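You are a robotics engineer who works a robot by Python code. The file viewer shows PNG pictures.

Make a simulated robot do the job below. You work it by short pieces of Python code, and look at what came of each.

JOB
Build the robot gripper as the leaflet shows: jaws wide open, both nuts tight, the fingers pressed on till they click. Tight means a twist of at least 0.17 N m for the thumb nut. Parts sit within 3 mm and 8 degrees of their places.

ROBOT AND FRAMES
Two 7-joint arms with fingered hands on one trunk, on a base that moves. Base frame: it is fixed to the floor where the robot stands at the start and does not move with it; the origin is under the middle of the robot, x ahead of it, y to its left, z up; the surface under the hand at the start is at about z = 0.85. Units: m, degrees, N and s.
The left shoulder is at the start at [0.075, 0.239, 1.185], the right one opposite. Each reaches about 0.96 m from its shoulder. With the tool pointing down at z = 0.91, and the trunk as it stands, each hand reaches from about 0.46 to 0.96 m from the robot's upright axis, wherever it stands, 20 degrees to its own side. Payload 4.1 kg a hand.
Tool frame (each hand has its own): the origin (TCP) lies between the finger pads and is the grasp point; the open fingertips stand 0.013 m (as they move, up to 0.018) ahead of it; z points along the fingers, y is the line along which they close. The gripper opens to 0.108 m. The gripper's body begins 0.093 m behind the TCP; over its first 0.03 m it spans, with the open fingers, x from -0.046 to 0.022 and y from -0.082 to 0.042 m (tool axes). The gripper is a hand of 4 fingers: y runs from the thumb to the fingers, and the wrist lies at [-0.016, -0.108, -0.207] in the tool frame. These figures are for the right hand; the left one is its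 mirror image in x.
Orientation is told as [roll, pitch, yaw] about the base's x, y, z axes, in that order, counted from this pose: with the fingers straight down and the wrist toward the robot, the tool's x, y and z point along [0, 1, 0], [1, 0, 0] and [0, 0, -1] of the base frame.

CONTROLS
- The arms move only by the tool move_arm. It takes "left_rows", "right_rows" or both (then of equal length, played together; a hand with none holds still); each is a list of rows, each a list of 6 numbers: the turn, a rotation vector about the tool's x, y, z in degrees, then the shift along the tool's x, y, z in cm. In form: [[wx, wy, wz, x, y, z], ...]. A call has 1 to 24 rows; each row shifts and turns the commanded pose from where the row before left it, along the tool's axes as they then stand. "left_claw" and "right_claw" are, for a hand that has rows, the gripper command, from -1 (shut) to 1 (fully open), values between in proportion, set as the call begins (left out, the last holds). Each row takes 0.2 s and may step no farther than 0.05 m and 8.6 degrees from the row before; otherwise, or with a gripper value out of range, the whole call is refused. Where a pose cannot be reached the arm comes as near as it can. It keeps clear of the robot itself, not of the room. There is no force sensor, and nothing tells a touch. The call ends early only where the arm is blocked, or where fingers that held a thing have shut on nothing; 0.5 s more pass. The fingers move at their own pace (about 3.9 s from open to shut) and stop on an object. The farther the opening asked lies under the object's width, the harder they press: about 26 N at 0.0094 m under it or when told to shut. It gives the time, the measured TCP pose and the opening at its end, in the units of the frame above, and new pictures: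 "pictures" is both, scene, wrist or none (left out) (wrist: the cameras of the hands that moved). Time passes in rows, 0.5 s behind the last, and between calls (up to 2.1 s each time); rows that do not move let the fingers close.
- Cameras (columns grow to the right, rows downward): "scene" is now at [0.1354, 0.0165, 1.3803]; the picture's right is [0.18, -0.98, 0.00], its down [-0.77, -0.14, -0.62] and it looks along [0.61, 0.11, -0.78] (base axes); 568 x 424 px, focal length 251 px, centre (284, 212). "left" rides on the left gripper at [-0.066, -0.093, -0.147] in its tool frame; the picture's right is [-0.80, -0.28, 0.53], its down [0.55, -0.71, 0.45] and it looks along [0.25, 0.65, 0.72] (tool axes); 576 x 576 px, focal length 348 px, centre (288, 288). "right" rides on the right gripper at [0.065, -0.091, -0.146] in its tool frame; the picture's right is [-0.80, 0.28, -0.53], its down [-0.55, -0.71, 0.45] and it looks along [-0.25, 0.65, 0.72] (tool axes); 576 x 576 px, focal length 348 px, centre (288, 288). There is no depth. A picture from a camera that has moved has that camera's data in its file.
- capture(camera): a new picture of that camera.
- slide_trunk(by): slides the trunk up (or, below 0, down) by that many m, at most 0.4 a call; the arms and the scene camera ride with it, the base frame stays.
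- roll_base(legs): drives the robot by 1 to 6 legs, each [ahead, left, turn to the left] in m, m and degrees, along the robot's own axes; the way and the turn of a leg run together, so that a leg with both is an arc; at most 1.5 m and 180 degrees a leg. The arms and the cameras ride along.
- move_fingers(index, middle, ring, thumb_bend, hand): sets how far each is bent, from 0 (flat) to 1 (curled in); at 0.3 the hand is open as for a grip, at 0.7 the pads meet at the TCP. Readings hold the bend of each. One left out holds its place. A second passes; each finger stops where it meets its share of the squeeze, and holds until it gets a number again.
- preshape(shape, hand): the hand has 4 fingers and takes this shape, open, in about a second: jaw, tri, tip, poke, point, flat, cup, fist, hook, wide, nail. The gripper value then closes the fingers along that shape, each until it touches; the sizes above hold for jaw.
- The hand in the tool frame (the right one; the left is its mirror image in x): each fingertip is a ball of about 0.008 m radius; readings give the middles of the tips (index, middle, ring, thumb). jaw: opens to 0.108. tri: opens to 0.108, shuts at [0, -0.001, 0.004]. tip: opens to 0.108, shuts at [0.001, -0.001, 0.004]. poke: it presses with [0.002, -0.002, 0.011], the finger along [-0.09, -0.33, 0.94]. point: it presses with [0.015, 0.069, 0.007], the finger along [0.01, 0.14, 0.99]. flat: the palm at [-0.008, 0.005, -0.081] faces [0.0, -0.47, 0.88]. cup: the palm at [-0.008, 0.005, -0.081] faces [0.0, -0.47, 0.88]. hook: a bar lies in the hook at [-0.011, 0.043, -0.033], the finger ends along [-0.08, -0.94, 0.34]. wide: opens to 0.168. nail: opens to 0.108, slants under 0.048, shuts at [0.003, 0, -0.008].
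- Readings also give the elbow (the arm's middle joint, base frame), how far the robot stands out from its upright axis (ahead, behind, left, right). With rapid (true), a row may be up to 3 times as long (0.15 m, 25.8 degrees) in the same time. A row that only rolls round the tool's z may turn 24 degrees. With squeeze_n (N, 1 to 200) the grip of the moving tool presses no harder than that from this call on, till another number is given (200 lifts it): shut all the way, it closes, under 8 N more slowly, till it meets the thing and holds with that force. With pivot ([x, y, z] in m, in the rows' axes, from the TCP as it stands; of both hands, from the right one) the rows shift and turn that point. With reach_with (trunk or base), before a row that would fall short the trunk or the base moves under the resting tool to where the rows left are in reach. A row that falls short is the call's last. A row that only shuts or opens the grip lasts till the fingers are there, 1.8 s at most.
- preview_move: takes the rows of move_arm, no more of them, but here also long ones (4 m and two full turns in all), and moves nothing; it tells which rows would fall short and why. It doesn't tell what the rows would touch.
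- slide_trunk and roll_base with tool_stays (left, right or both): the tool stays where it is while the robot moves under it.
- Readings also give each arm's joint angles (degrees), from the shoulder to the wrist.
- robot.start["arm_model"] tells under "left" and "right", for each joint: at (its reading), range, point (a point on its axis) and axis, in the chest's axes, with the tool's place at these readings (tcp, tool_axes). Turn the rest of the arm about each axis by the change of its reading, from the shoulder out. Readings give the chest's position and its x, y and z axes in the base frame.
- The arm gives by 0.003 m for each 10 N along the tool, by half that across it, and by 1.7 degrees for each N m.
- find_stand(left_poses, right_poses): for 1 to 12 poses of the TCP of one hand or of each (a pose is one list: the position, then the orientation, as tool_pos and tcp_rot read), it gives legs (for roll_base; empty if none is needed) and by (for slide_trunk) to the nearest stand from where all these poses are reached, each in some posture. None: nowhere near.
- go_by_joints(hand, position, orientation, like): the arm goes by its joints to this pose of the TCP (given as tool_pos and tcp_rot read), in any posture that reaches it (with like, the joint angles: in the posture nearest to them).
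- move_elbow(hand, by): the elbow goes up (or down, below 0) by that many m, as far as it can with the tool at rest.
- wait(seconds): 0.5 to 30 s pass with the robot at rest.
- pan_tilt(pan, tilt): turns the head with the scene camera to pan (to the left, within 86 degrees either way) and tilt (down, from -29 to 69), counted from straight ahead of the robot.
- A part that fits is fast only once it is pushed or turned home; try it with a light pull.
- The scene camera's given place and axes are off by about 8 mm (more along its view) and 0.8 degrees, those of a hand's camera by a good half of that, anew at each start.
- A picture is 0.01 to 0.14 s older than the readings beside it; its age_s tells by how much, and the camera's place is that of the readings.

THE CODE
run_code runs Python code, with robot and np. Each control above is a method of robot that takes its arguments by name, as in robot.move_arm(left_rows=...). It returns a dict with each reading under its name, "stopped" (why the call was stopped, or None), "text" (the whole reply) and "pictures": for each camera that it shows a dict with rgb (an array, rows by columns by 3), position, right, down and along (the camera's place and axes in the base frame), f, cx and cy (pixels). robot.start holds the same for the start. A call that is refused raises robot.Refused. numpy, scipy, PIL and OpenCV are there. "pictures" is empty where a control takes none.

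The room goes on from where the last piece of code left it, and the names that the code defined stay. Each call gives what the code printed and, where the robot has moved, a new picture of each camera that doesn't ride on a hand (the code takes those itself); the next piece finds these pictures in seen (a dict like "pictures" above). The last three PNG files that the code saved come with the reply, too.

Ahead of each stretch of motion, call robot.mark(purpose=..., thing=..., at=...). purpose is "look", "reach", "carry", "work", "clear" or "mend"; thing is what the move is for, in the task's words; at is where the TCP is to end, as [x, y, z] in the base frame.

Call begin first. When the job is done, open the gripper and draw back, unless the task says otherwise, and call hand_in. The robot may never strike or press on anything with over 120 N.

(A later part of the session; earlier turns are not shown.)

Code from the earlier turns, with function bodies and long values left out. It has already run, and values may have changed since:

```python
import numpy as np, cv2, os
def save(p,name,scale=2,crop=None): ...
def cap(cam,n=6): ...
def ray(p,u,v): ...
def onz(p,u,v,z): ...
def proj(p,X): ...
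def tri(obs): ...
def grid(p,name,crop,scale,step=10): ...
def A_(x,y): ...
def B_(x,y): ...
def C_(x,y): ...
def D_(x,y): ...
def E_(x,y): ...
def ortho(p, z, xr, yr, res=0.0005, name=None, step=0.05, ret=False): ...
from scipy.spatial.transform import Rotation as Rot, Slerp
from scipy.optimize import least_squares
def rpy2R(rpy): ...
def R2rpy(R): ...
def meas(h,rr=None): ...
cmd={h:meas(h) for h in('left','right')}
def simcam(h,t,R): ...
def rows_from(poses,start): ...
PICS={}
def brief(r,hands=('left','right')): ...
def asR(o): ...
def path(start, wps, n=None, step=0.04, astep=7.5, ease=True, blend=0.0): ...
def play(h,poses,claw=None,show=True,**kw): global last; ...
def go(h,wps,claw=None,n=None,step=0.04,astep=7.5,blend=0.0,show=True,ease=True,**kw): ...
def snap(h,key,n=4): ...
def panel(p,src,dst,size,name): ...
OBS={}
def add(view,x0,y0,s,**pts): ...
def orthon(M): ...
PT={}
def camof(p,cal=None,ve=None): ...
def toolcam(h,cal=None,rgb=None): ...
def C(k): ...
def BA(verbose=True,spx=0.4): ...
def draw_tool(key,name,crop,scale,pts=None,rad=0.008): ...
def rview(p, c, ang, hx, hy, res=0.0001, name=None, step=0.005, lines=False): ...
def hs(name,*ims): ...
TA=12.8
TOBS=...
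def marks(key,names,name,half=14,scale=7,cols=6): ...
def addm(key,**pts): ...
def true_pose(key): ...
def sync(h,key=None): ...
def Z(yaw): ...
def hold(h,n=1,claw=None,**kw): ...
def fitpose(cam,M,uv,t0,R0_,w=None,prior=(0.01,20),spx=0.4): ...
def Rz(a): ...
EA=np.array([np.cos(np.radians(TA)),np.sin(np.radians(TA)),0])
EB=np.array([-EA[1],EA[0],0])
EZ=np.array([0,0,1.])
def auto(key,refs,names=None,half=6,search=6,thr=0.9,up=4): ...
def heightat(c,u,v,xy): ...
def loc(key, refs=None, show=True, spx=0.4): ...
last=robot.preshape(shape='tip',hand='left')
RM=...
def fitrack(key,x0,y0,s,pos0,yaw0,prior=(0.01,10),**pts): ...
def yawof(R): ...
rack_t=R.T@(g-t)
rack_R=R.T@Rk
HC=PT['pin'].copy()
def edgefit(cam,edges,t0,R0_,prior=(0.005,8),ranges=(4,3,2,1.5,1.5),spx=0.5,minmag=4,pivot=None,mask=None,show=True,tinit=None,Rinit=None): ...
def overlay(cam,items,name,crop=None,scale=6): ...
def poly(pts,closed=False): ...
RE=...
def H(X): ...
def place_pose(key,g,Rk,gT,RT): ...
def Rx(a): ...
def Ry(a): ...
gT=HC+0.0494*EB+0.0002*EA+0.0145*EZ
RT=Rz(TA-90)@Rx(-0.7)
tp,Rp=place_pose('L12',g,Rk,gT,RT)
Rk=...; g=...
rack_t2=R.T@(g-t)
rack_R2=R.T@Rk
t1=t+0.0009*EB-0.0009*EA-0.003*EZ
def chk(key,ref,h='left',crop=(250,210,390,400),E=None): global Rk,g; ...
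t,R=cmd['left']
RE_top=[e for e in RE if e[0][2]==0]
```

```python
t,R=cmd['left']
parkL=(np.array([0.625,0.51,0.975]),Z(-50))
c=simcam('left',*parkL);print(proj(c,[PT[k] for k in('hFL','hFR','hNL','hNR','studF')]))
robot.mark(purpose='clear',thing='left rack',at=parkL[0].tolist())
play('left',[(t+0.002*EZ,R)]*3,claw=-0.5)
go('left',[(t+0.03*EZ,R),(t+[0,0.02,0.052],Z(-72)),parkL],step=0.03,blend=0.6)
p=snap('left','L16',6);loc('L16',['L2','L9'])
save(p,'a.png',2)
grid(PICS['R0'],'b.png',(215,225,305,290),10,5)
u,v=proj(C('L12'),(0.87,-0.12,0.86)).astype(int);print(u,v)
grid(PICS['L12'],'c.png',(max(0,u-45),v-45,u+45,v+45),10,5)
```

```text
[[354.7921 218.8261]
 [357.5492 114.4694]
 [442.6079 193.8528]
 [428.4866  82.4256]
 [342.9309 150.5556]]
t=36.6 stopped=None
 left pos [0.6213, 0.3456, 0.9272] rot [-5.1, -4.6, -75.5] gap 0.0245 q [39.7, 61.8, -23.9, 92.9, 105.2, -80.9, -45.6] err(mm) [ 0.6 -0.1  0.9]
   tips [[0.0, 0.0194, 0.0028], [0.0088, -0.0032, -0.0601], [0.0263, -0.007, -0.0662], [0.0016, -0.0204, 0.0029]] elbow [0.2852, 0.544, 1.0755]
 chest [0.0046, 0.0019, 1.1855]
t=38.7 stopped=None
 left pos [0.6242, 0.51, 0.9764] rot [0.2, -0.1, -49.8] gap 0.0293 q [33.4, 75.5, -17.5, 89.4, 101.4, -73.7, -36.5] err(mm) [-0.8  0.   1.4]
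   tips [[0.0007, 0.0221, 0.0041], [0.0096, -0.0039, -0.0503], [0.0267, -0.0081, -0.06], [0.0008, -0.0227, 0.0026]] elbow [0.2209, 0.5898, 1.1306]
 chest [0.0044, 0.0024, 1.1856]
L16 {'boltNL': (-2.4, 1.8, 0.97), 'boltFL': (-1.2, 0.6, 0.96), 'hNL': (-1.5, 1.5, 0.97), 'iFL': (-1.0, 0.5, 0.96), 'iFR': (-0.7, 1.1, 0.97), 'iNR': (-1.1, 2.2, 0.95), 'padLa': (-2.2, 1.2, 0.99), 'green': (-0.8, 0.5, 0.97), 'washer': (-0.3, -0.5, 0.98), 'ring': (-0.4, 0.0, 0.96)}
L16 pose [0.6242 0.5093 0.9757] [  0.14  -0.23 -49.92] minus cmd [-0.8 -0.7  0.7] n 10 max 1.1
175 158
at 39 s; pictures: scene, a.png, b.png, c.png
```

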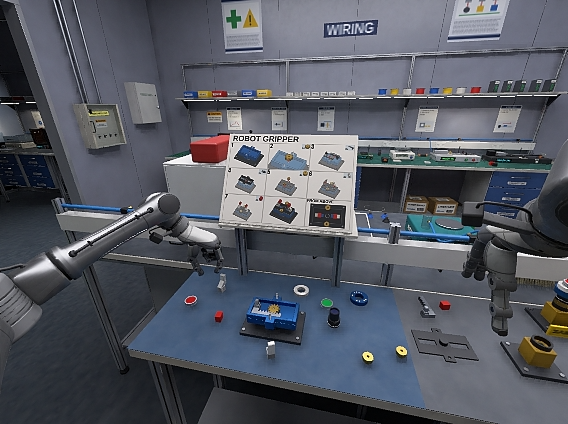

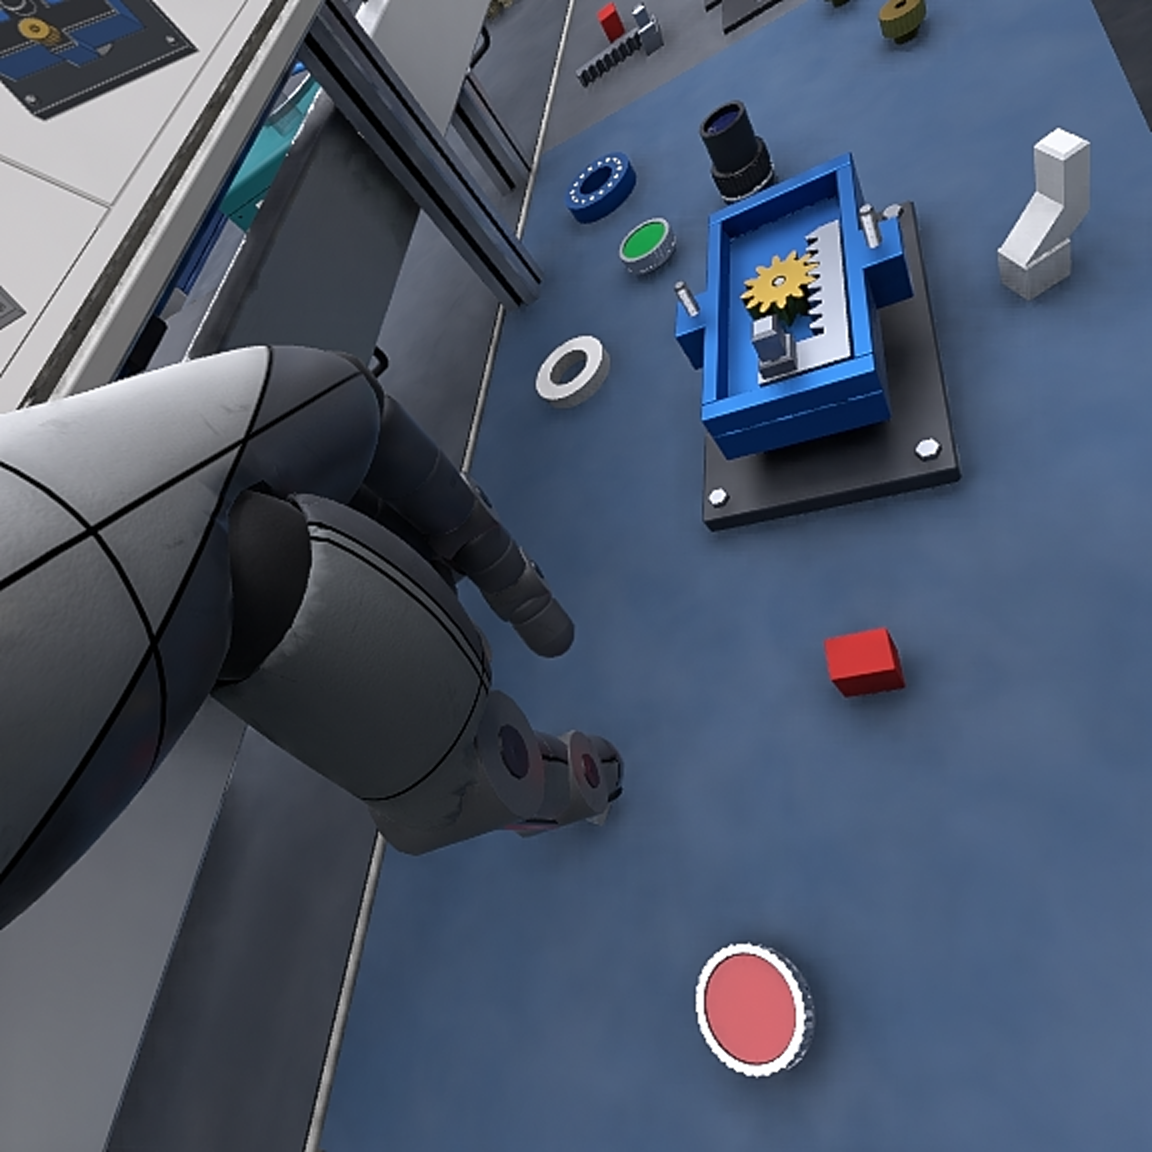

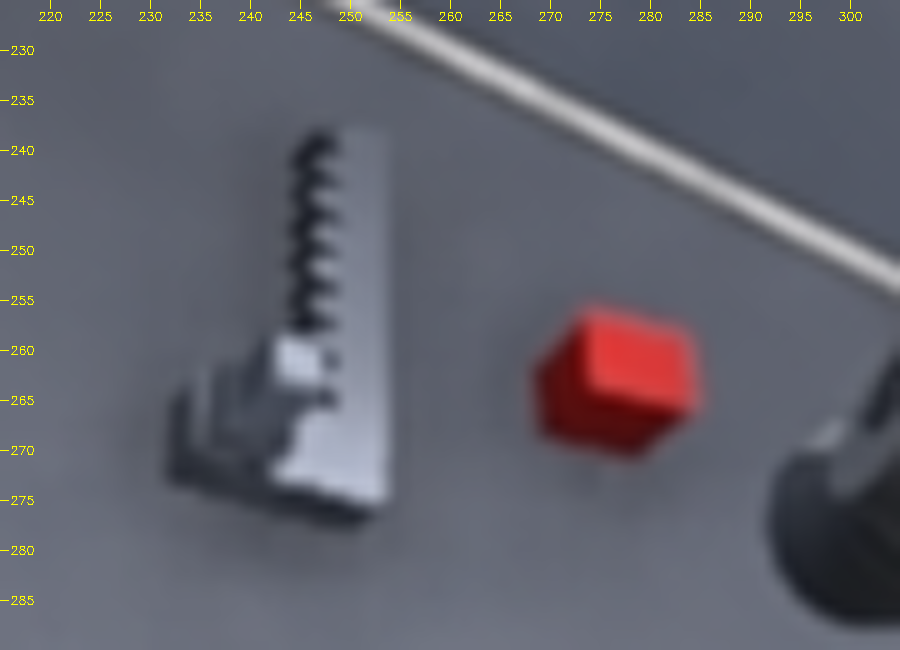

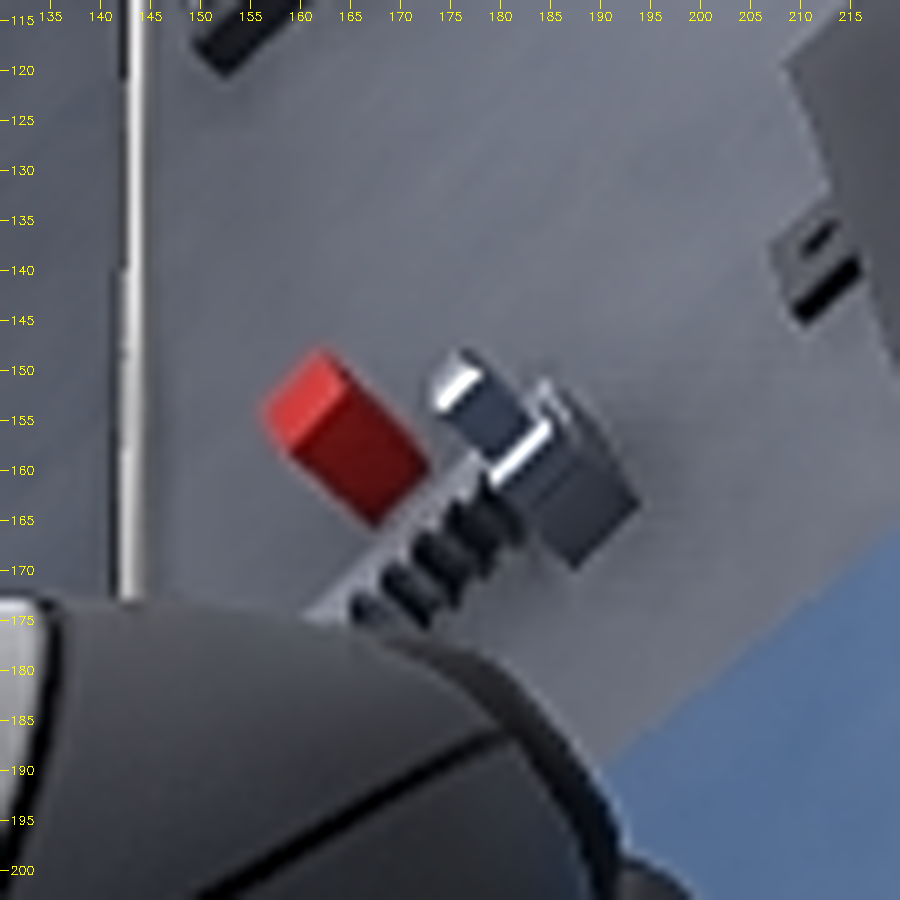

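```python
add('R0',215,225,10,postR=(298,359));add('L12',130,113,10,postR=(452,380))
X,e=tri([(C('R0'),*OBS['R0']['postR']),(C('L12'),*OBS['L12']['postR'])]);print(X,e);PT['postR']=X
c_=onz(C('R0'),215+39,225+50.7,0.8605);e_=onz(C('R0'),215+38.8,225+13.2,0.8605);yr=np.degrees(np.arctan2(*(e_-c_)[[1,0]]));print(c_,e_,yr)
def prev(h,wps):
    r=robot.preview_move(**{h+'_rows':rows_from([(np.array(t,float),asR(o)) for t,o in wps],cmd[h])});print(r['text'])
tR=HC-0.05*EB
prev('right',[((X[0],X[1],0.92),Z(yr)),((X[0],X[1],0.878),Z(yr)),((X[0],X[1],0.97),Z(yr)),((tR[0],tR[1],0.97),Z(103)),((tR[0],tR[1],0.926),(5,-5,103))])
prev('right',[((0.9,-0.15,0.92),Z(10)),((0.9,-0.15,0.865),Z(10))])
print(tri([(C('R0'),232/1.5,107/1.5),(C('L1'),985/2,411/2)]))
```

```text
[ 0.8445 -0.0959  0.881 ] [array([-0.,  0.]), array([-0.,  0.])]
[ 0.8465 -0.125   0.8605] [ 0.9217 -0.0931  0.8605] 23.038465224058438
right hand would fall short: row 1, 2, 3, 4, 5 (row 1: joint 7 at its end (1 is at the shoulder); short by 0.016 m and 1.0 degrees; another posture of the arm reaches the last pose; with reach_with the robot looks for a place from which the rows are in reach)
right fingertips at the last pose, as now bent (base frame): [[0.617, 0.304, 0.929], [0.635, 0.31, 0.927], [0.653, 0.314, 0.93], [0.66, 0.19, 0.919]]
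right hand would fall short: row 1, 2 (row 1: joint 7 at its end (1 is at the shoulder); short by 0.021 m and 1.0 degrees; another posture of the arm reaches the last pose; with reach_with the robot looks for a place from which the rows are in reach)
right fingertips at the last pose, as now bent (base frame): [[0.957, -0.132, 0.862], [0.961, -0.151, 0.862], [0.964, -0.169, 0.866], [0.839, -0.169, 0.864]]
(array([0.832 , 0.1166, 1.0723]), [array([ 1.7, -1.9]), array([1.3, 2.3])])
at 39 s; pictures: scene
```

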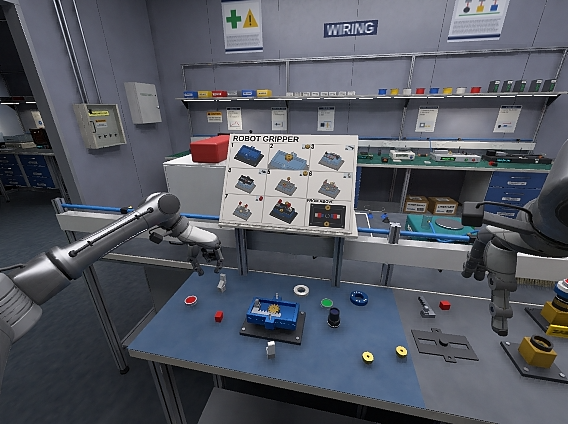

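```python
AM=robot.start['arm_model']
def FK(h,q,rd=None,pts=False):
    m=AM[h];rd=rd or last;R=np.eye(3);t=np.zeros(3);out=[]
    for p,a,q0,qi in zip(m['point'],m['axis'],m['at'],q):
        p=np.array(p);a=np.array(a)/np.linalg.norm(a);out.append(R@p+t)
        Ri=Rot.from_rotvec(a*np.radians(qi-q0)).as_matrix();t=t+R@(p-Ri@p);R=R@Ri
    Cc=np.array(rd['chest axes']).T;c=np.array(rd['chest position'])
    T=c+Cc@(R@np.array(m['tcp'])+t);RR=orthon(Cc@R@np.array(m['tool_axes']).T)
    return (T,RR,[c+Cc@o for o in out]) if pts else (T,RR)
def IK(h,t,R,q0,w=2e-5):
    lo,hi=np.array(AM[h]['range']).T;q0=np.array(q0,float)
    def f(q):
        T,RR=FK(h,q);return np.r_[T-t,0.2*Rot.from_matrix(RR@R.T).as_rotvec(),w*(q-q0)]
    s=least_squares(f,np.clip(q0,lo+2.1,hi-2.1),bounds=(lo+2,hi-2));return s.x,np.linalg.norm(s.fun[:6])
for h in('left','right'):
    T,RR=FK(h,last[h+'_joint angles']);print(T,R2rpy(RR),last[h+'_tool_pos'])
q=np.array([60,65,-30,95,75,-85,30.])
for t,y in[((0.72,-0.13,1.06),15),((0.8445,-0.096,0.92),23),((0.8445,-0.096,0.878),23),((tR[0],tR[1],0.97),103),((tR[0],tR[1],0.926),103),((0.752,-0.133,0.866),50),((0.631,0.298,0.925),50),((0.67,0.307,0.93),110),((0.67,0.307,0.93),0),((0.67,0.307,0.93),-20),((0.592,0.289,0.93),130),((0.592,0.289,0.93),-10),((0.9,-0.15,0.865),10),((0.9,-0.15,0.865),100)]:
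    qq,e=IK('right',np.array(t),Z(y),q);print(t,y,qq.round(0),round(e,4))
qT,e=IK('right',np.array((0.72,-0.13,1.06)),Z(15),q);q0=np.array(last['right_joint angles'])
for s in np.linspace(0,1,11):
    T,RR,o=FK('right',q0+(qT-q0)*s,pts=True);print(T,RR[:,2].round(2),o[3].round(2),o[5].round(2))
```

```text
[0.6213 0.5094 0.9798] [  0.3665  -0.3264 -49.9222] [0.6242, 0.51, 0.9764]
[ 0.5489 -0.1036  1.1619] [-0.0142 -0.031  -0.0637] [0.5534, -0.1028, 1.161]
(0.72, -0.13, 1.06) 15 [ 66.  43. -44. 104.  53. -87.  47.] 0.0
(0.8445, -0.096, 0.92) 23 [ 67.  27. -52.  64.  53. -62.  23.] 0.0
(0.8445, -0.096, 0.878) 23 [ 65.  25. -53.  62.  51. -58.  23.] 0.0
(np.float64(0.6422537370540978), np.float64(0.24901792699687864), 0.97) 103 [ 82.  -3. -44.  52.  83. -78. -42.] 0.0
(np.float64(0.6422537370540978), np.float64(0.24901792699687864), 0.926) 103 [ 79.  -4. -46.  49.  82. -75. -45.] 0.0
(0.752, -0.133, 0.866) 50 [ 55.  38. -47.  84.  66. -61.  -4.] 0.0
(0.631, 0.298, 0.925) 50 [ 75.  -3. -63.  69.  46. -65.  34.] 0.0
(0.67, 0.307, 0.93) 110 [ 91. -15. -45.  21.  91. -69. -65.] 0.0294
(0.67, 0.307, 0.93) 0 [ 87. -17. -70.  43.  40. -78.  80.] 0.0
(0.67, 0.307, 0.93) -20 [ 102.  -21. -100.   34.   77.  -74.  101.] 0.0078
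(0.592, 0.289, 0.93) 130 [ 92. -17. -40.  21.  90. -86. -79.] 0.0061
(0.592, 0.289, 0.93) -10 [ 79. -13. -69.  66.  33. -98.  97.] 0.0
(0.9, -0.15, 0.865) 10 [ 72.  19. -57.  36.  55. -50.  23.] 0.0
(0.9, -0.15, 0.865) 100 [ 77.  19. -42.  21.  91. -71. -90.] 0.0818
[ 0.5489 -0.1036  1.1619] [ 0. -0. -1.] [ 0.4  -0.44  1.29] [ 0.44 -0.12  1.37]
[ 0.4974 -0.0075  1.1758] [-0.24  0.45 -0.86] [ 0.41 -0.44  1.27] [ 0.44 -0.12  1.37]
[0.4518 0.0634 1.2398] [-0.44  0.79 -0.44] [ 0.41 -0.43  1.26] [ 0.45 -0.13  1.38]
[0.4424 0.0963 1.3343] [-0.42  0.9   0.12] [ 0.42 -0.43  1.24] [ 0.46 -0.13  1.38]
[0.4837 0.0902 1.4241] [-0.12  0.79  0.6 ] [ 0.42 -0.43  1.23] [ 0.48 -0.14  1.38]
[0.5674 0.0547 1.4734] [0.35 0.55 0.76] [ 0.42 -0.43  1.21] [ 0.5  -0.15  1.38]
[0.6667 0.0051 1.4616] [0.79 0.27 0.54] [ 0.42 -0.42  1.19] [ 0.52 -0.16  1.37]
[ 0.7488 -0.0438  1.3901] [1.   0.06 0.06] [ 0.43 -0.42  1.18] [ 0.55 -0.16  1.35]
[ 0.7887 -0.0828  1.2797] [ 0.87 -0.03 -0.48] [ 0.42 -0.42  1.16] [ 0.58 -0.17  1.33]
[ 0.7767 -0.1101  1.1604] [ 0.49 -0.04 -0.87] [ 0.42 -0.42  1.14] [ 0.6  -0.17  1.3 ]
[ 0.72 -0.13  1.06] [-0.  0. -1.] [ 0.42 -0.41  1.12] [ 0.62 -0.17  1.27]
at 39 s; pictures: none, as the robot has not moved
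```

```python
tt=np.array((0.71,-0.15,1.06));qT,e=IK('right',tt,Z(15),q)
robot.mark(purpose='reach',thing='right rack, by its post',at=[0.8445,-0.096,0.878])
try:
    last=robot.go_by_joints(hand='right',position=tt.tolist(),orientation=[0,0,15],like=qT.round(1).tolist())
    cmd['right']=(tt,Z(15));brief(last)
    p=snap('right','R1',6);save(p,'a.png',2);marks('R1',list(PT),'b.png');draw_tool('R1','c.png',(220,230,380,520),4)
    prev('right',[((X[0],X[1],0.92),Z(yr)),((X[0],X[1],0.878),Z(yr)),((X[0],X[1],0.97),Z(yr)),((tR[0],tR[1],0.97),Z(103)),((tR[0],tR[1],0.926),(5,5,103))])
except robot.Refused as ex: print(ex)
```

```text
t=44.1 stopped=None
 left pos [0.6244, 0.5105, 0.9764] rot [0.3, -0.2, -50.1] gap 0.0293 q [33.4, 75.6, -17.5, 89.4, 101.4, -73.7, -36.6] err(mm) [-0.6  0.5  1.4]
   tips [[0.0007, 0.0221, 0.0041], [0.0096, -0.0039, -0.0503], [0.0267, -0.0081, -0.06], [0.0008, -0.0227, 0.0026]] elbow [0.2213, 0.5899, 1.1302]
 right pos [0.7109, -0.1503, 1.0604] rot [-0.2, 0.0, 14.9] gap 0.1076 q [63.6, 45.8, -41.7, 107.4, 53.6, -88.1, 46.9] err(mm) [ 0.9 -0.3  0.4]
   tips [[0.0084, 0.0608, 0.0037], [-0.0112, 0.0614, 0.0035], [-0.028, 0.0626, 0.0001], [-0.0069, -0.0612, 0.0019]] elbow [0.4088, -0.4327, 1.1173]
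 chest [0.0046, 0.0012, 1.1829]
every row is in reach
right fingertips at the last pose, as now bent (base frame): [[0.619, 0.306, 0.917], [0.638, 0.311, 0.916], [0.656, 0.315, 0.918], [0.663, 0.191, 0.929]]
at 44 s; pictures: scene, a.png, b.png, c.png
```

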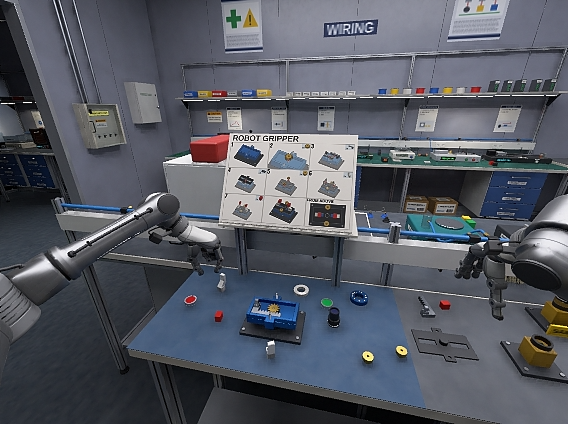

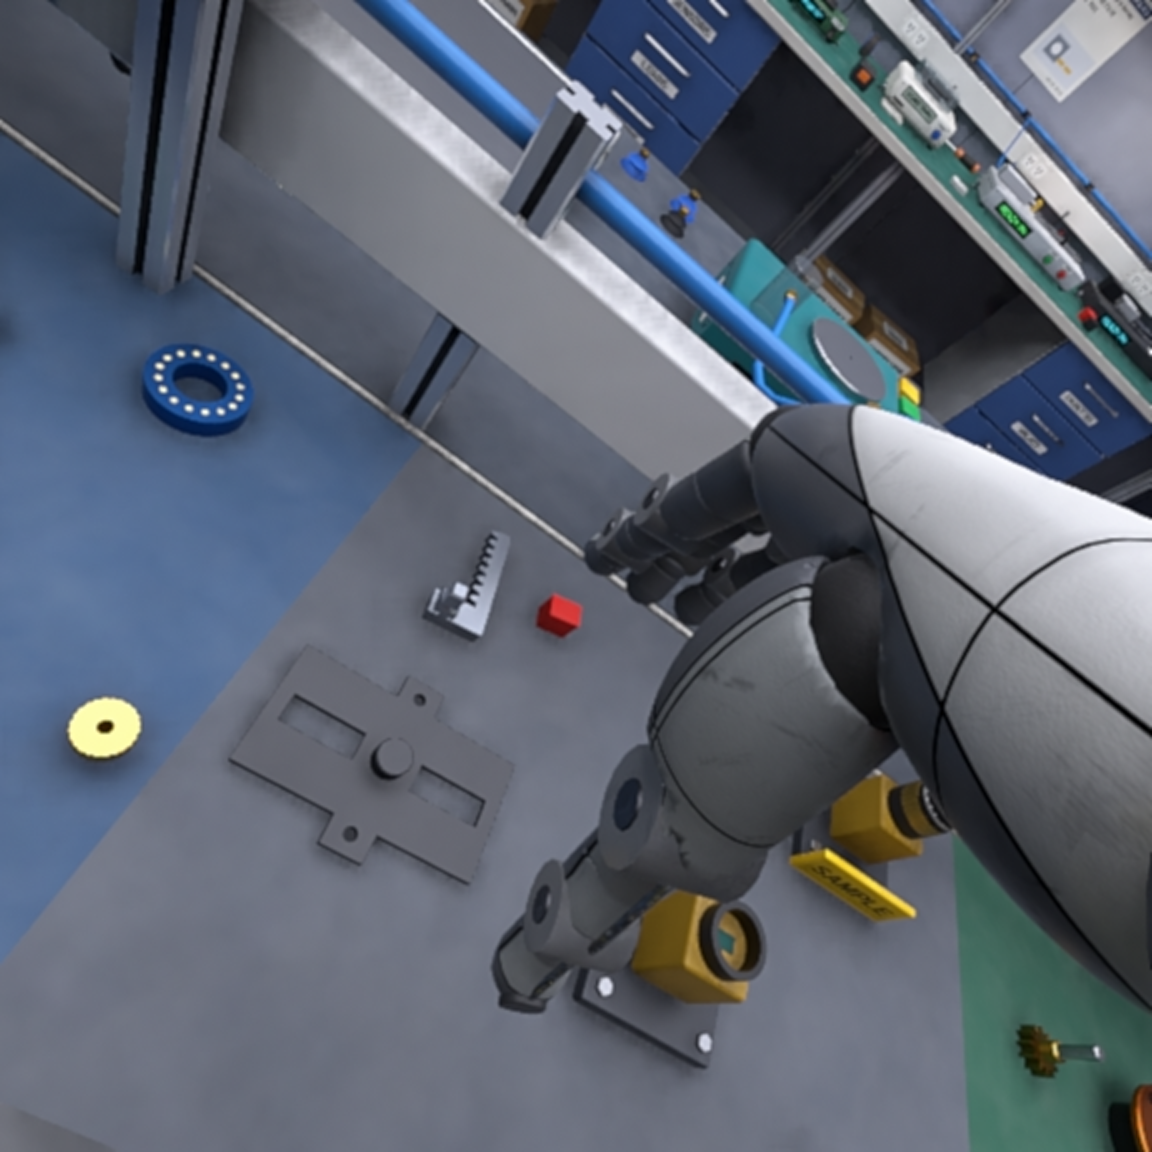

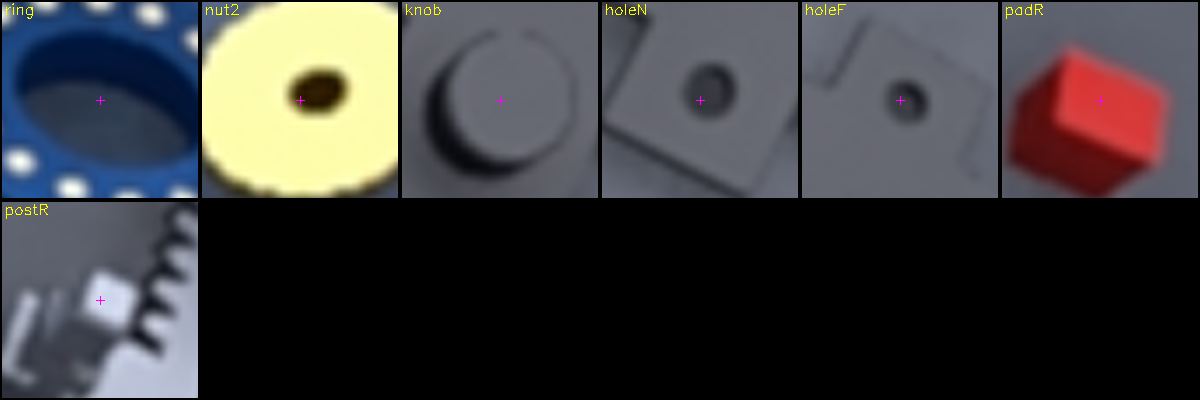

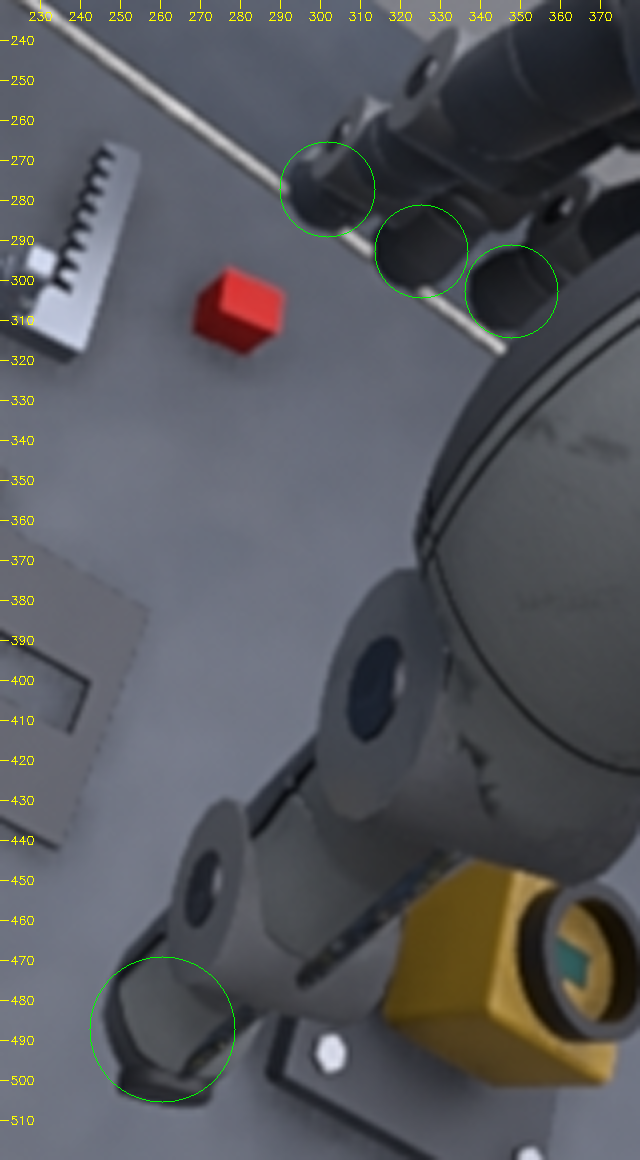

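```python
addm('R1',ring=(110,98),nut2=(318,92),knob=(511,96),holeN=(709,91),holeF=(907,102),padR=(1112,106),postR=(111,299))
add('R1',0,0,2,cvNL=(231,758),cvNR=(469,880),fxB=(605,986))
add('R0',0,170,4,cvNL=(761,634),cvNR=(1083,734));add('R0',0,0,1.5,fxB=(480.5,508))
def BAsub(views,verbose=False):
    global OBS
    full=OBS;OBS={v:full[v] for v in views}
    try: BA(verbose)
    finally: OBS=full
del OBS['R0']['fxB']
KEY=['L0','L1','L2','L3','L5','L9','L10','L12','L16','R0','R1']
BAsub(KEY,['postR','padR','knob','pin'])
X=PT['postR']
last=robot.preshape(shape='tip',hand='right')
go('right',[((X[0]-0.02,X[1]-0.008,0.955),Z(22)),((X[0],X[1],0.915),Z(23))],claw=-0.35,blend=0.6)
p=snap('right','R2',6);save(p,'a.png',2);marks('R2',list(PT),'b.png');draw_tool('R2','c.png',(220,260,380,440),6)
```

```text
cost 94.37411874022021 264
left [ 2.5686  5.8838 -1.9376] [-0.3895  0.256  -0.1058] sd [0.5 0.6 0.8] [0.08 0.08 0.09]
right [-1.6942 -1.328  -9.1012] [ 0.059  -0.0083  0.2313] sd [2.  1.8 1.4] [0.2  0.2  0.14]
scene [-0.  0. -0.] [-0.  0.  0.] sd [5.4 5.4 5.4] [0.63 0.63 0.63]
L0 [-0.  -0.2  0.1] [0.02 0.01 0.02] rms 0.34 [('iNL', 0.9)]
L1 [-0.4  0.2 -0.3] [0.05 0.07 0.09] rms 0.25 []
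L2 [-0.1  0.9  0.1] [-0.07 -0.03  0.03] rms 0.41 [('holeN', 1.1), ('holeF', 1.6)]
L3 [-0.  -0.2 -0.3] [-0.11  0.05  0.01] rms 0.47 [('holeN', 1.2)]
L5 [ 0.9 -0.4  0.3] [ 0.05 -0.02  0.06] rms 0.24 []
L9 [ 0.  -0.8 -1.1] [ 0.08  0.03 -0.19] rms 0.29 []
L10 [ 0.4 -0.1  0.7] [ 0.05 -0.08 -0.11] rms 0.32 [('red', 1.0)]
L12 [-0.1  0.8  0.1] [ 0.05 -0.02  0.04] rms 0.24 []
L16 [-0.6 -0.4  0.3] [-0.08  0.09  0.06] rms 0.37 []
R0 [ 0.1 -0.1  0.2] [ 0.   -0.04 -0.05] rms 0.29 []
R1 [-0.3  0.1  0. ] [-0.    0.04  0.05] rms 0.28 []
pin [0.6311 0.2979 0.9078] [0.6 0.5 1.1]
knob [ 0.7529 -0.135   0.864 ] [1.3 1.4 1.4]
padR [ 0.9029 -0.1525  0.8692] [1.7 1.6 1.5]
postR [ 0.8447 -0.0964  0.8807] [1.5 1.4 1.5]
t=46.9 stopped=None
 right pos [0.8445, -0.0983, 0.9147] rot [-0.1, 0.3, 22.8] gap 0.0348 q [66.4, 27.2, -50.3, 65.7, 51.3, -62.9, 23.5] err(mm) [-0.2 -1.9 -0.3]
   tips [[0.0004, 0.0221, 0.0044], [-0.0093, -0.0039, -0.0511], [-0.0262, -0.0077, -0.0604], [-0.0024, -0.0257, 0.0027]] elbow [0.4488, -0.3156, 1.08]
 chest [0.0057, 0.0023, 1.1844]
at 47 s; pictures: scene, a.png, b.png, c.png
```

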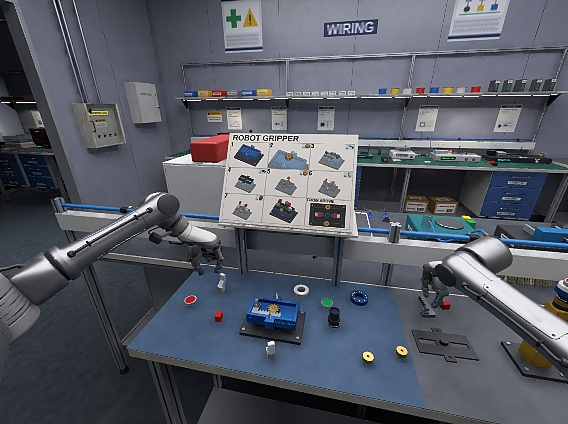

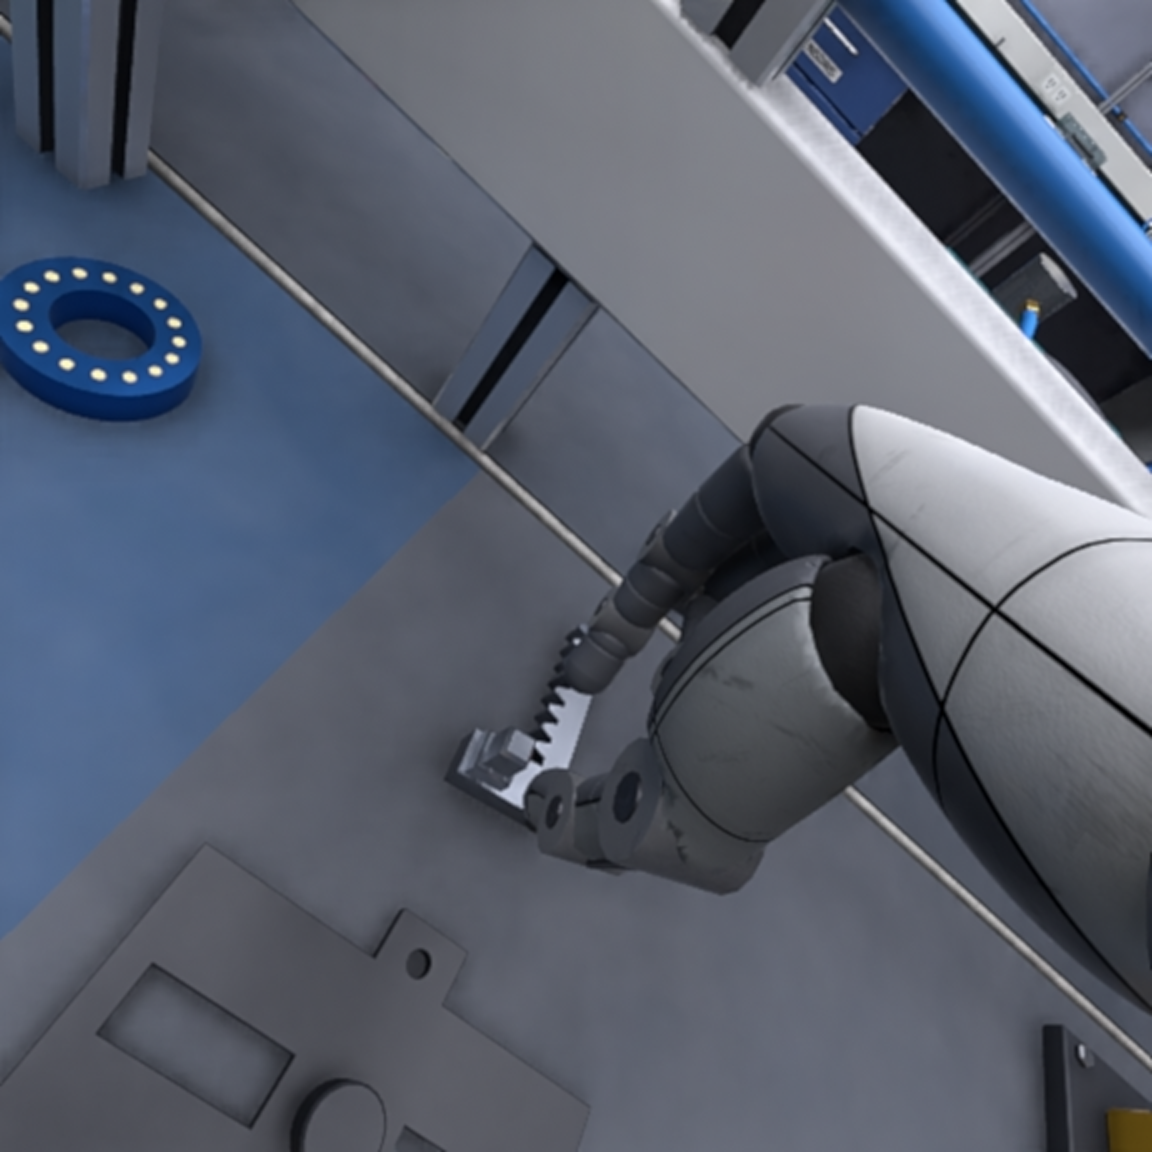

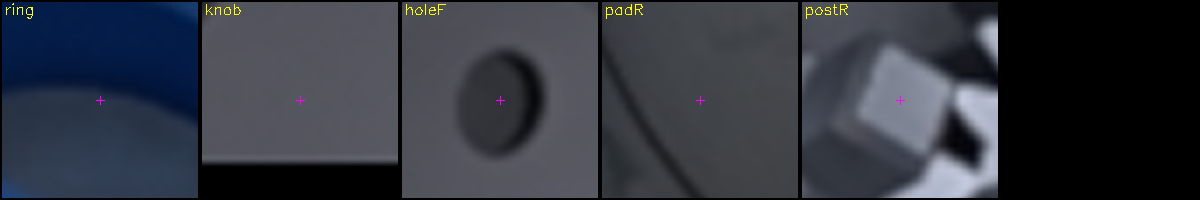

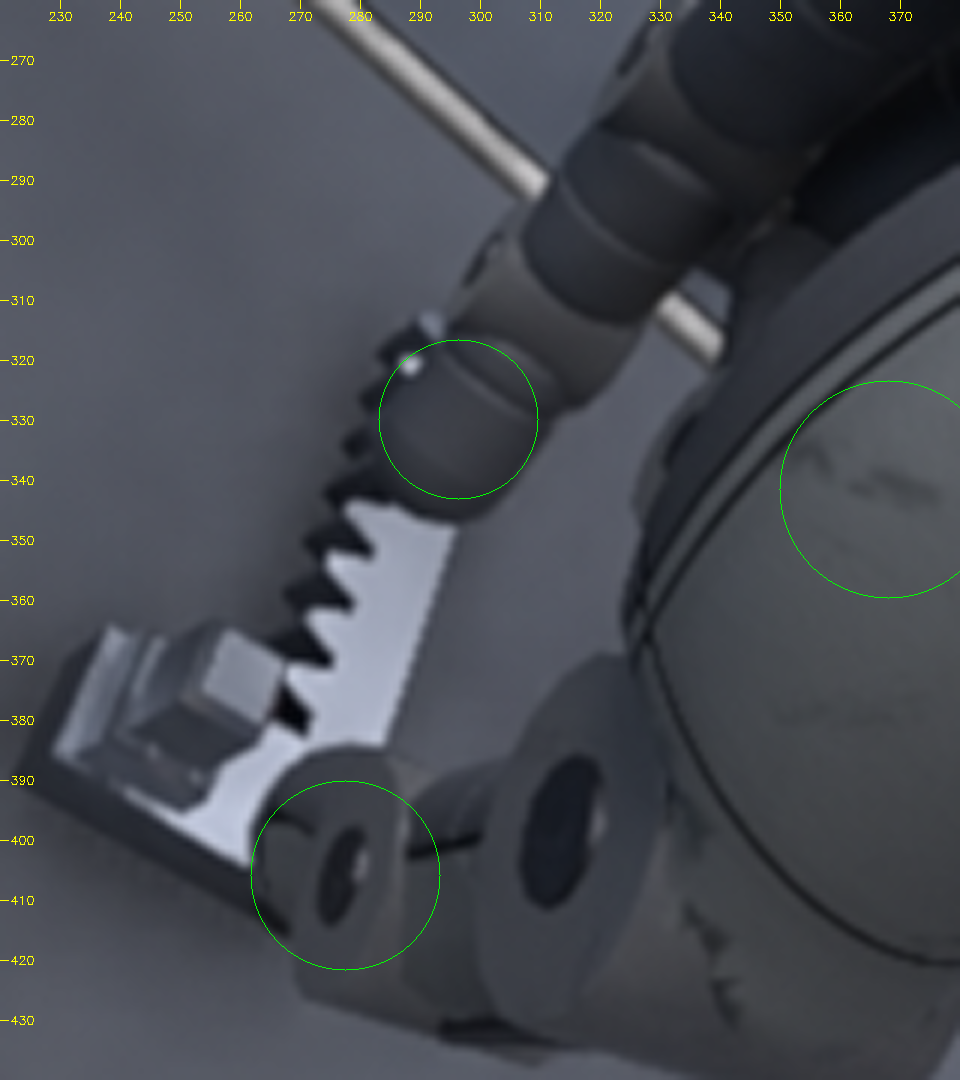

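```python
a=cv2.resize(PICS['L1']['rgb'][200:510,215:345],None,fx=4,fy=4,interpolation=cv2.INTER_CUBIC)
b=cv2.resize(PICS['R1']['rgb'][200:510,231:361],None,fx=4,fy=4,interpolation=cv2.INTER_CUBIC)
hs('a.png',np.clip(a*1.7,0,255).astype(np.uint8),np.clip(b[:,::-1]*1.7,0,255).astype(np.uint8))
addm('R2',holeF=(502,103),postR=(905,99))
add('R2',0,0,2,ring=(102,323.5),cvFL=(208,843),sl1=(152,963),sl2=(97,1034),sl3=(251,1128),sl4=(296,1055))
add('R1',0,0,2,cvFL=(309,645),sl1=(297,694),sl2=(277,719),sl3=(352,757),sl4=(367,734))
KEY.append('R2');BAsub(KEY,['postR','padR','knob','pin'])
print(last['text'])
```

```text
cost 98.74661863046539 275
left [ 2.5346  5.8963 -1.9498] [-0.3831  0.2597 -0.112 ] sd [0.5 0.6 0.8] [0.08 0.08 0.09]
right [-2.0307 -1.1403 -9.0093] [0.0962 0.0174 0.2304] sd [1.4 1.4 1.3] [0.15 0.15 0.13]
scene [-0. -0. -0.] [0. 0. 0.] sd [5.4 5.4 5.4] [0.63 0.63 0.63]
L0 [-0.1 -0.1  0.1] [0.02 0.02 0.02] rms 0.34 [('iNL', 0.9)]
L1 [-0.4  0.2 -0.3] [0.05 0.07 0.1 ] rms 0.25 []
L2 [-0.1  0.9  0.1] [-0.07 -0.03  0.03] rms 0.41 [('holeN', 1.1), ('holeF', 1.6)]
L3 [-0.  -0.2 -0.3] [-0.11  0.05  0.01] rms 0.47 [('holeN', 1.2)]
L5 [ 0.9 -0.4  0.3] [ 0.05 -0.02  0.06] rms 0.23 []
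L9 [ 0.  -0.8 -1.1] [ 0.08  0.03 -0.19] rms 0.29 []
L10 [ 0.5 -0.1  0.7] [ 0.05 -0.08 -0.11] rms 0.31 [('red', 1.0)]
L12 [-0.1  0.9  0.1] [ 0.05 -0.02  0.04] rms 0.24 []
L16 [-0.6 -0.4  0.3] [-0.08  0.09  0.06] rms 0.37 []
R0 [ 0.1 -0.1  0.1] [-0.   -0.04 -0.06] rms 0.28 []
R1 [-0.3  0.1  0. ] [-0.01  0.04  0.04] rms 0.37 []
R2 [-0.   0.1  0. ] [0.01 0.   0.02] rms 0.16 []
pin [0.6312 0.2979 0.9078] [0.6 0.5 1. ]
knob [ 0.7528 -0.1349  0.8642] [1.3 1.3 1.3]
padR [ 0.9029 -0.1524  0.8694] [1.5 1.4 1.4]
postR [ 0.8448 -0.0964  0.8808] [1.4 1.2 1.4]
time_s: 46.9
left_tool_pos: [0.6245, 0.5104, 0.9765]
left_tcp_rot: [0.3, -0.2, -50.1]
left_finger_gap: 0.0293
left_shape: tip
left_bend: [0.59, 0.93, 0.95, 0.59]
left_fingertips: [[0.0007, 0.0221, 0.0041], [0.0096, -0.0039, -0.0503], [0.0267, -0.0081, -0.06], [0.0008, -0.0227, 0.0026]]
left_joint angles: [33.3, 75.7, -17.4, 89.6, 101.4, -73.7, -36.5]
left_elbow: [0.22, 0.5936, 1.1343]
right_tool_pos: [0.8445, -0.0983, 0.9147]
right_tcp_rot: [-0.1, 0.3, 22.8]
right_finger_gap: 0.0348
right_shape: tip
right_bend: [0.59, 0.93, 0.95, 0.56]
right_fingertips: [[0.0004, 0.0221, 0.0044], [-0.0093, -0.0039, -0.0511], [-0.0262, -0.0077, -0.0604], [-0.0024, -0.0257, 0.0027]]
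right_joint angles: [66.4, 27.2, -50.3, 65.7, 51.3, -62.9, 23.5]
right_elbow: [0.4488, -0.3156, 1.08]
right joints allow a turn about the tool's z of: [80.0, -40.0]
trunk travel left (down, up): [-0.691, 0.249]
robot x, y, heading: [-0.0016, 0.0006, 0.2]
stands out: [0.899, 0.289, 0.664, 0.398]
chest position: [0.0057, 0.0023, 1.1844]
chest axes: [[1.0, -0.0001, -0.0047], [0.0001, 1.0, -0.0017], [0.0047, 0.0017, 1.0]]
head pan, tilt: [24.9, 22.0]
at 47 s; pictures: a.png
```

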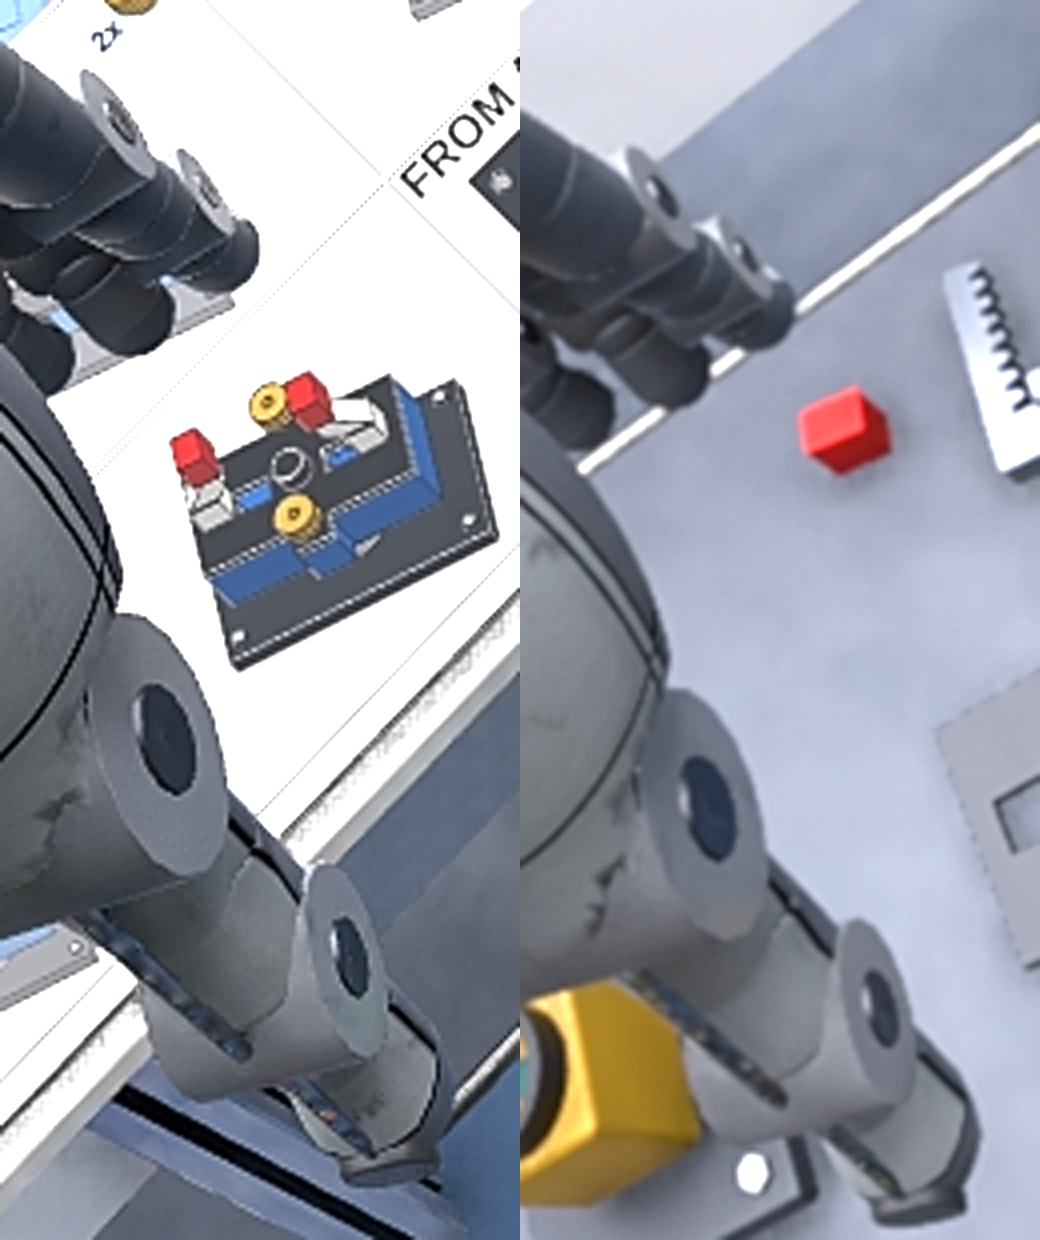

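```python
tcL=toolcam('left');TOBS=TOBS[:2]
for (xl,yl),(xr,yr_),d,sg in[((166,739),(189,806),0.11,2.5),((351,957),(360,1007),0.13,2),((120,118),(142,190),0.19,1.5),((207,190),(225,252),0.215,1.5),((131,313),(150,366),0.237,1.5)]:
    o,dd=ray(tcL,215+xl/4,200+yl/4);P=o+dd*d/(dd@tcL['along']);P[0]*=-1
    print(P,proj(toolcam('right'),P)-[361-xr/4,200+yr_/4]);TOBS.append(('right',P,361-xr/4,200+yr_/4,sg))
BAsub(KEY,['postR','padR','knob','pin'])
P=PT['postR']-0.0215*EZ
d23=np.array([np.cos(np.radians(23)),np.sin(np.radians(23)),0])
hs('a.png',*[rview(C(k),P+0.03*d23,23,0.05,0.035) for k in('R1','R2')])
hs('b.png',rview(C('R1'),(PT['holeN']+PT['holeF'])/2,TA,0.06,0.075))
```

```text
[ 0.0132 -0.0473 -0.0565] [-1.2586  5.5109]
[ 0.0064 -0.0572 -0.0223] [-2.4643  5.6186]
[ 0.0165  0.0525 -0.0335] [0.1184 0.3032]
[ 0.0148  0.0607 -0.0069] [0.0434 0.6983]
[-0.0122  0.0659  0.0097] [0.1576 1.145 ]
cost 100.76060571577625 285
left [ 2.4022  5.9066 -2.4239] [-0.3289  0.3043 -0.0427] sd [0.5 0.5 0.7] [0.08 0.07 0.08]
right [ -2.6031  -0.2879 -10.445 ] [0.0988 0.1061 0.3161] sd [0.6 0.7 1. ] [0.15 0.13 0.11]
scene [-0.  0. -0.] [ 0. -0.  0.] sd [5.4 5.4 5.4] [0.63 0.63 0.63]
L0 [-0.1 -0.   0.1] [0.04 0.02 0.03] rms 0.34 []
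L1 [-0.4  0.2 -0.2] [0.04 0.08 0.09] rms 0.25 []
L2 [-0.   1.   0.1] [-0.07 -0.04  0.02] rms 0.42 [('holeN', 1.0), ('holeF', 1.6)]
L3 [ 0.1 -0.1 -0.3] [-0.11  0.04  0.02] rms 0.47 [('holeN', 1.2)]
L5 [ 0.7 -0.5  0.3] [ 0.04 -0.01  0.05] rms 0.23 []
L9 [-0.1 -0.8 -1.1] [ 0.07  0.04 -0.2 ] rms 0.29 []
L10 [ 0.4 -0.1  0.7] [ 0.06 -0.08 -0.11] rms 0.32 [('red', 1.0)]
L12 [-0.2  0.7  0.1] [ 0.04 -0.02  0.03] rms 0.23 []
L16 [-0.5 -0.4  0.3] [-0.08  0.08  0.06] rms 0.36 []
R0 [ 0.2 -0.1  0.1] [-0.   -0.03 -0.07] rms 0.29 []
R1 [-0.3  0.1 -0. ] [-0.    0.04  0.04] rms 0.36 []
R2 [0.1 0.1 0. ] [ 0.01 -0.02  0.03] rms 0.17 []
pin [0.6307 0.2978 0.9083] [0.5 0.4 0.9]
knob [ 0.7515 -0.1352  0.8647] [0.9 0.8 1.1]
padR [ 0.9016 -0.153   0.8698] [1.2 0.9 1.2]
postR [ 0.8436 -0.0968  0.8813] [1.1 0.7 1.2]
at 47 s; pictures: a.png, b.png
```

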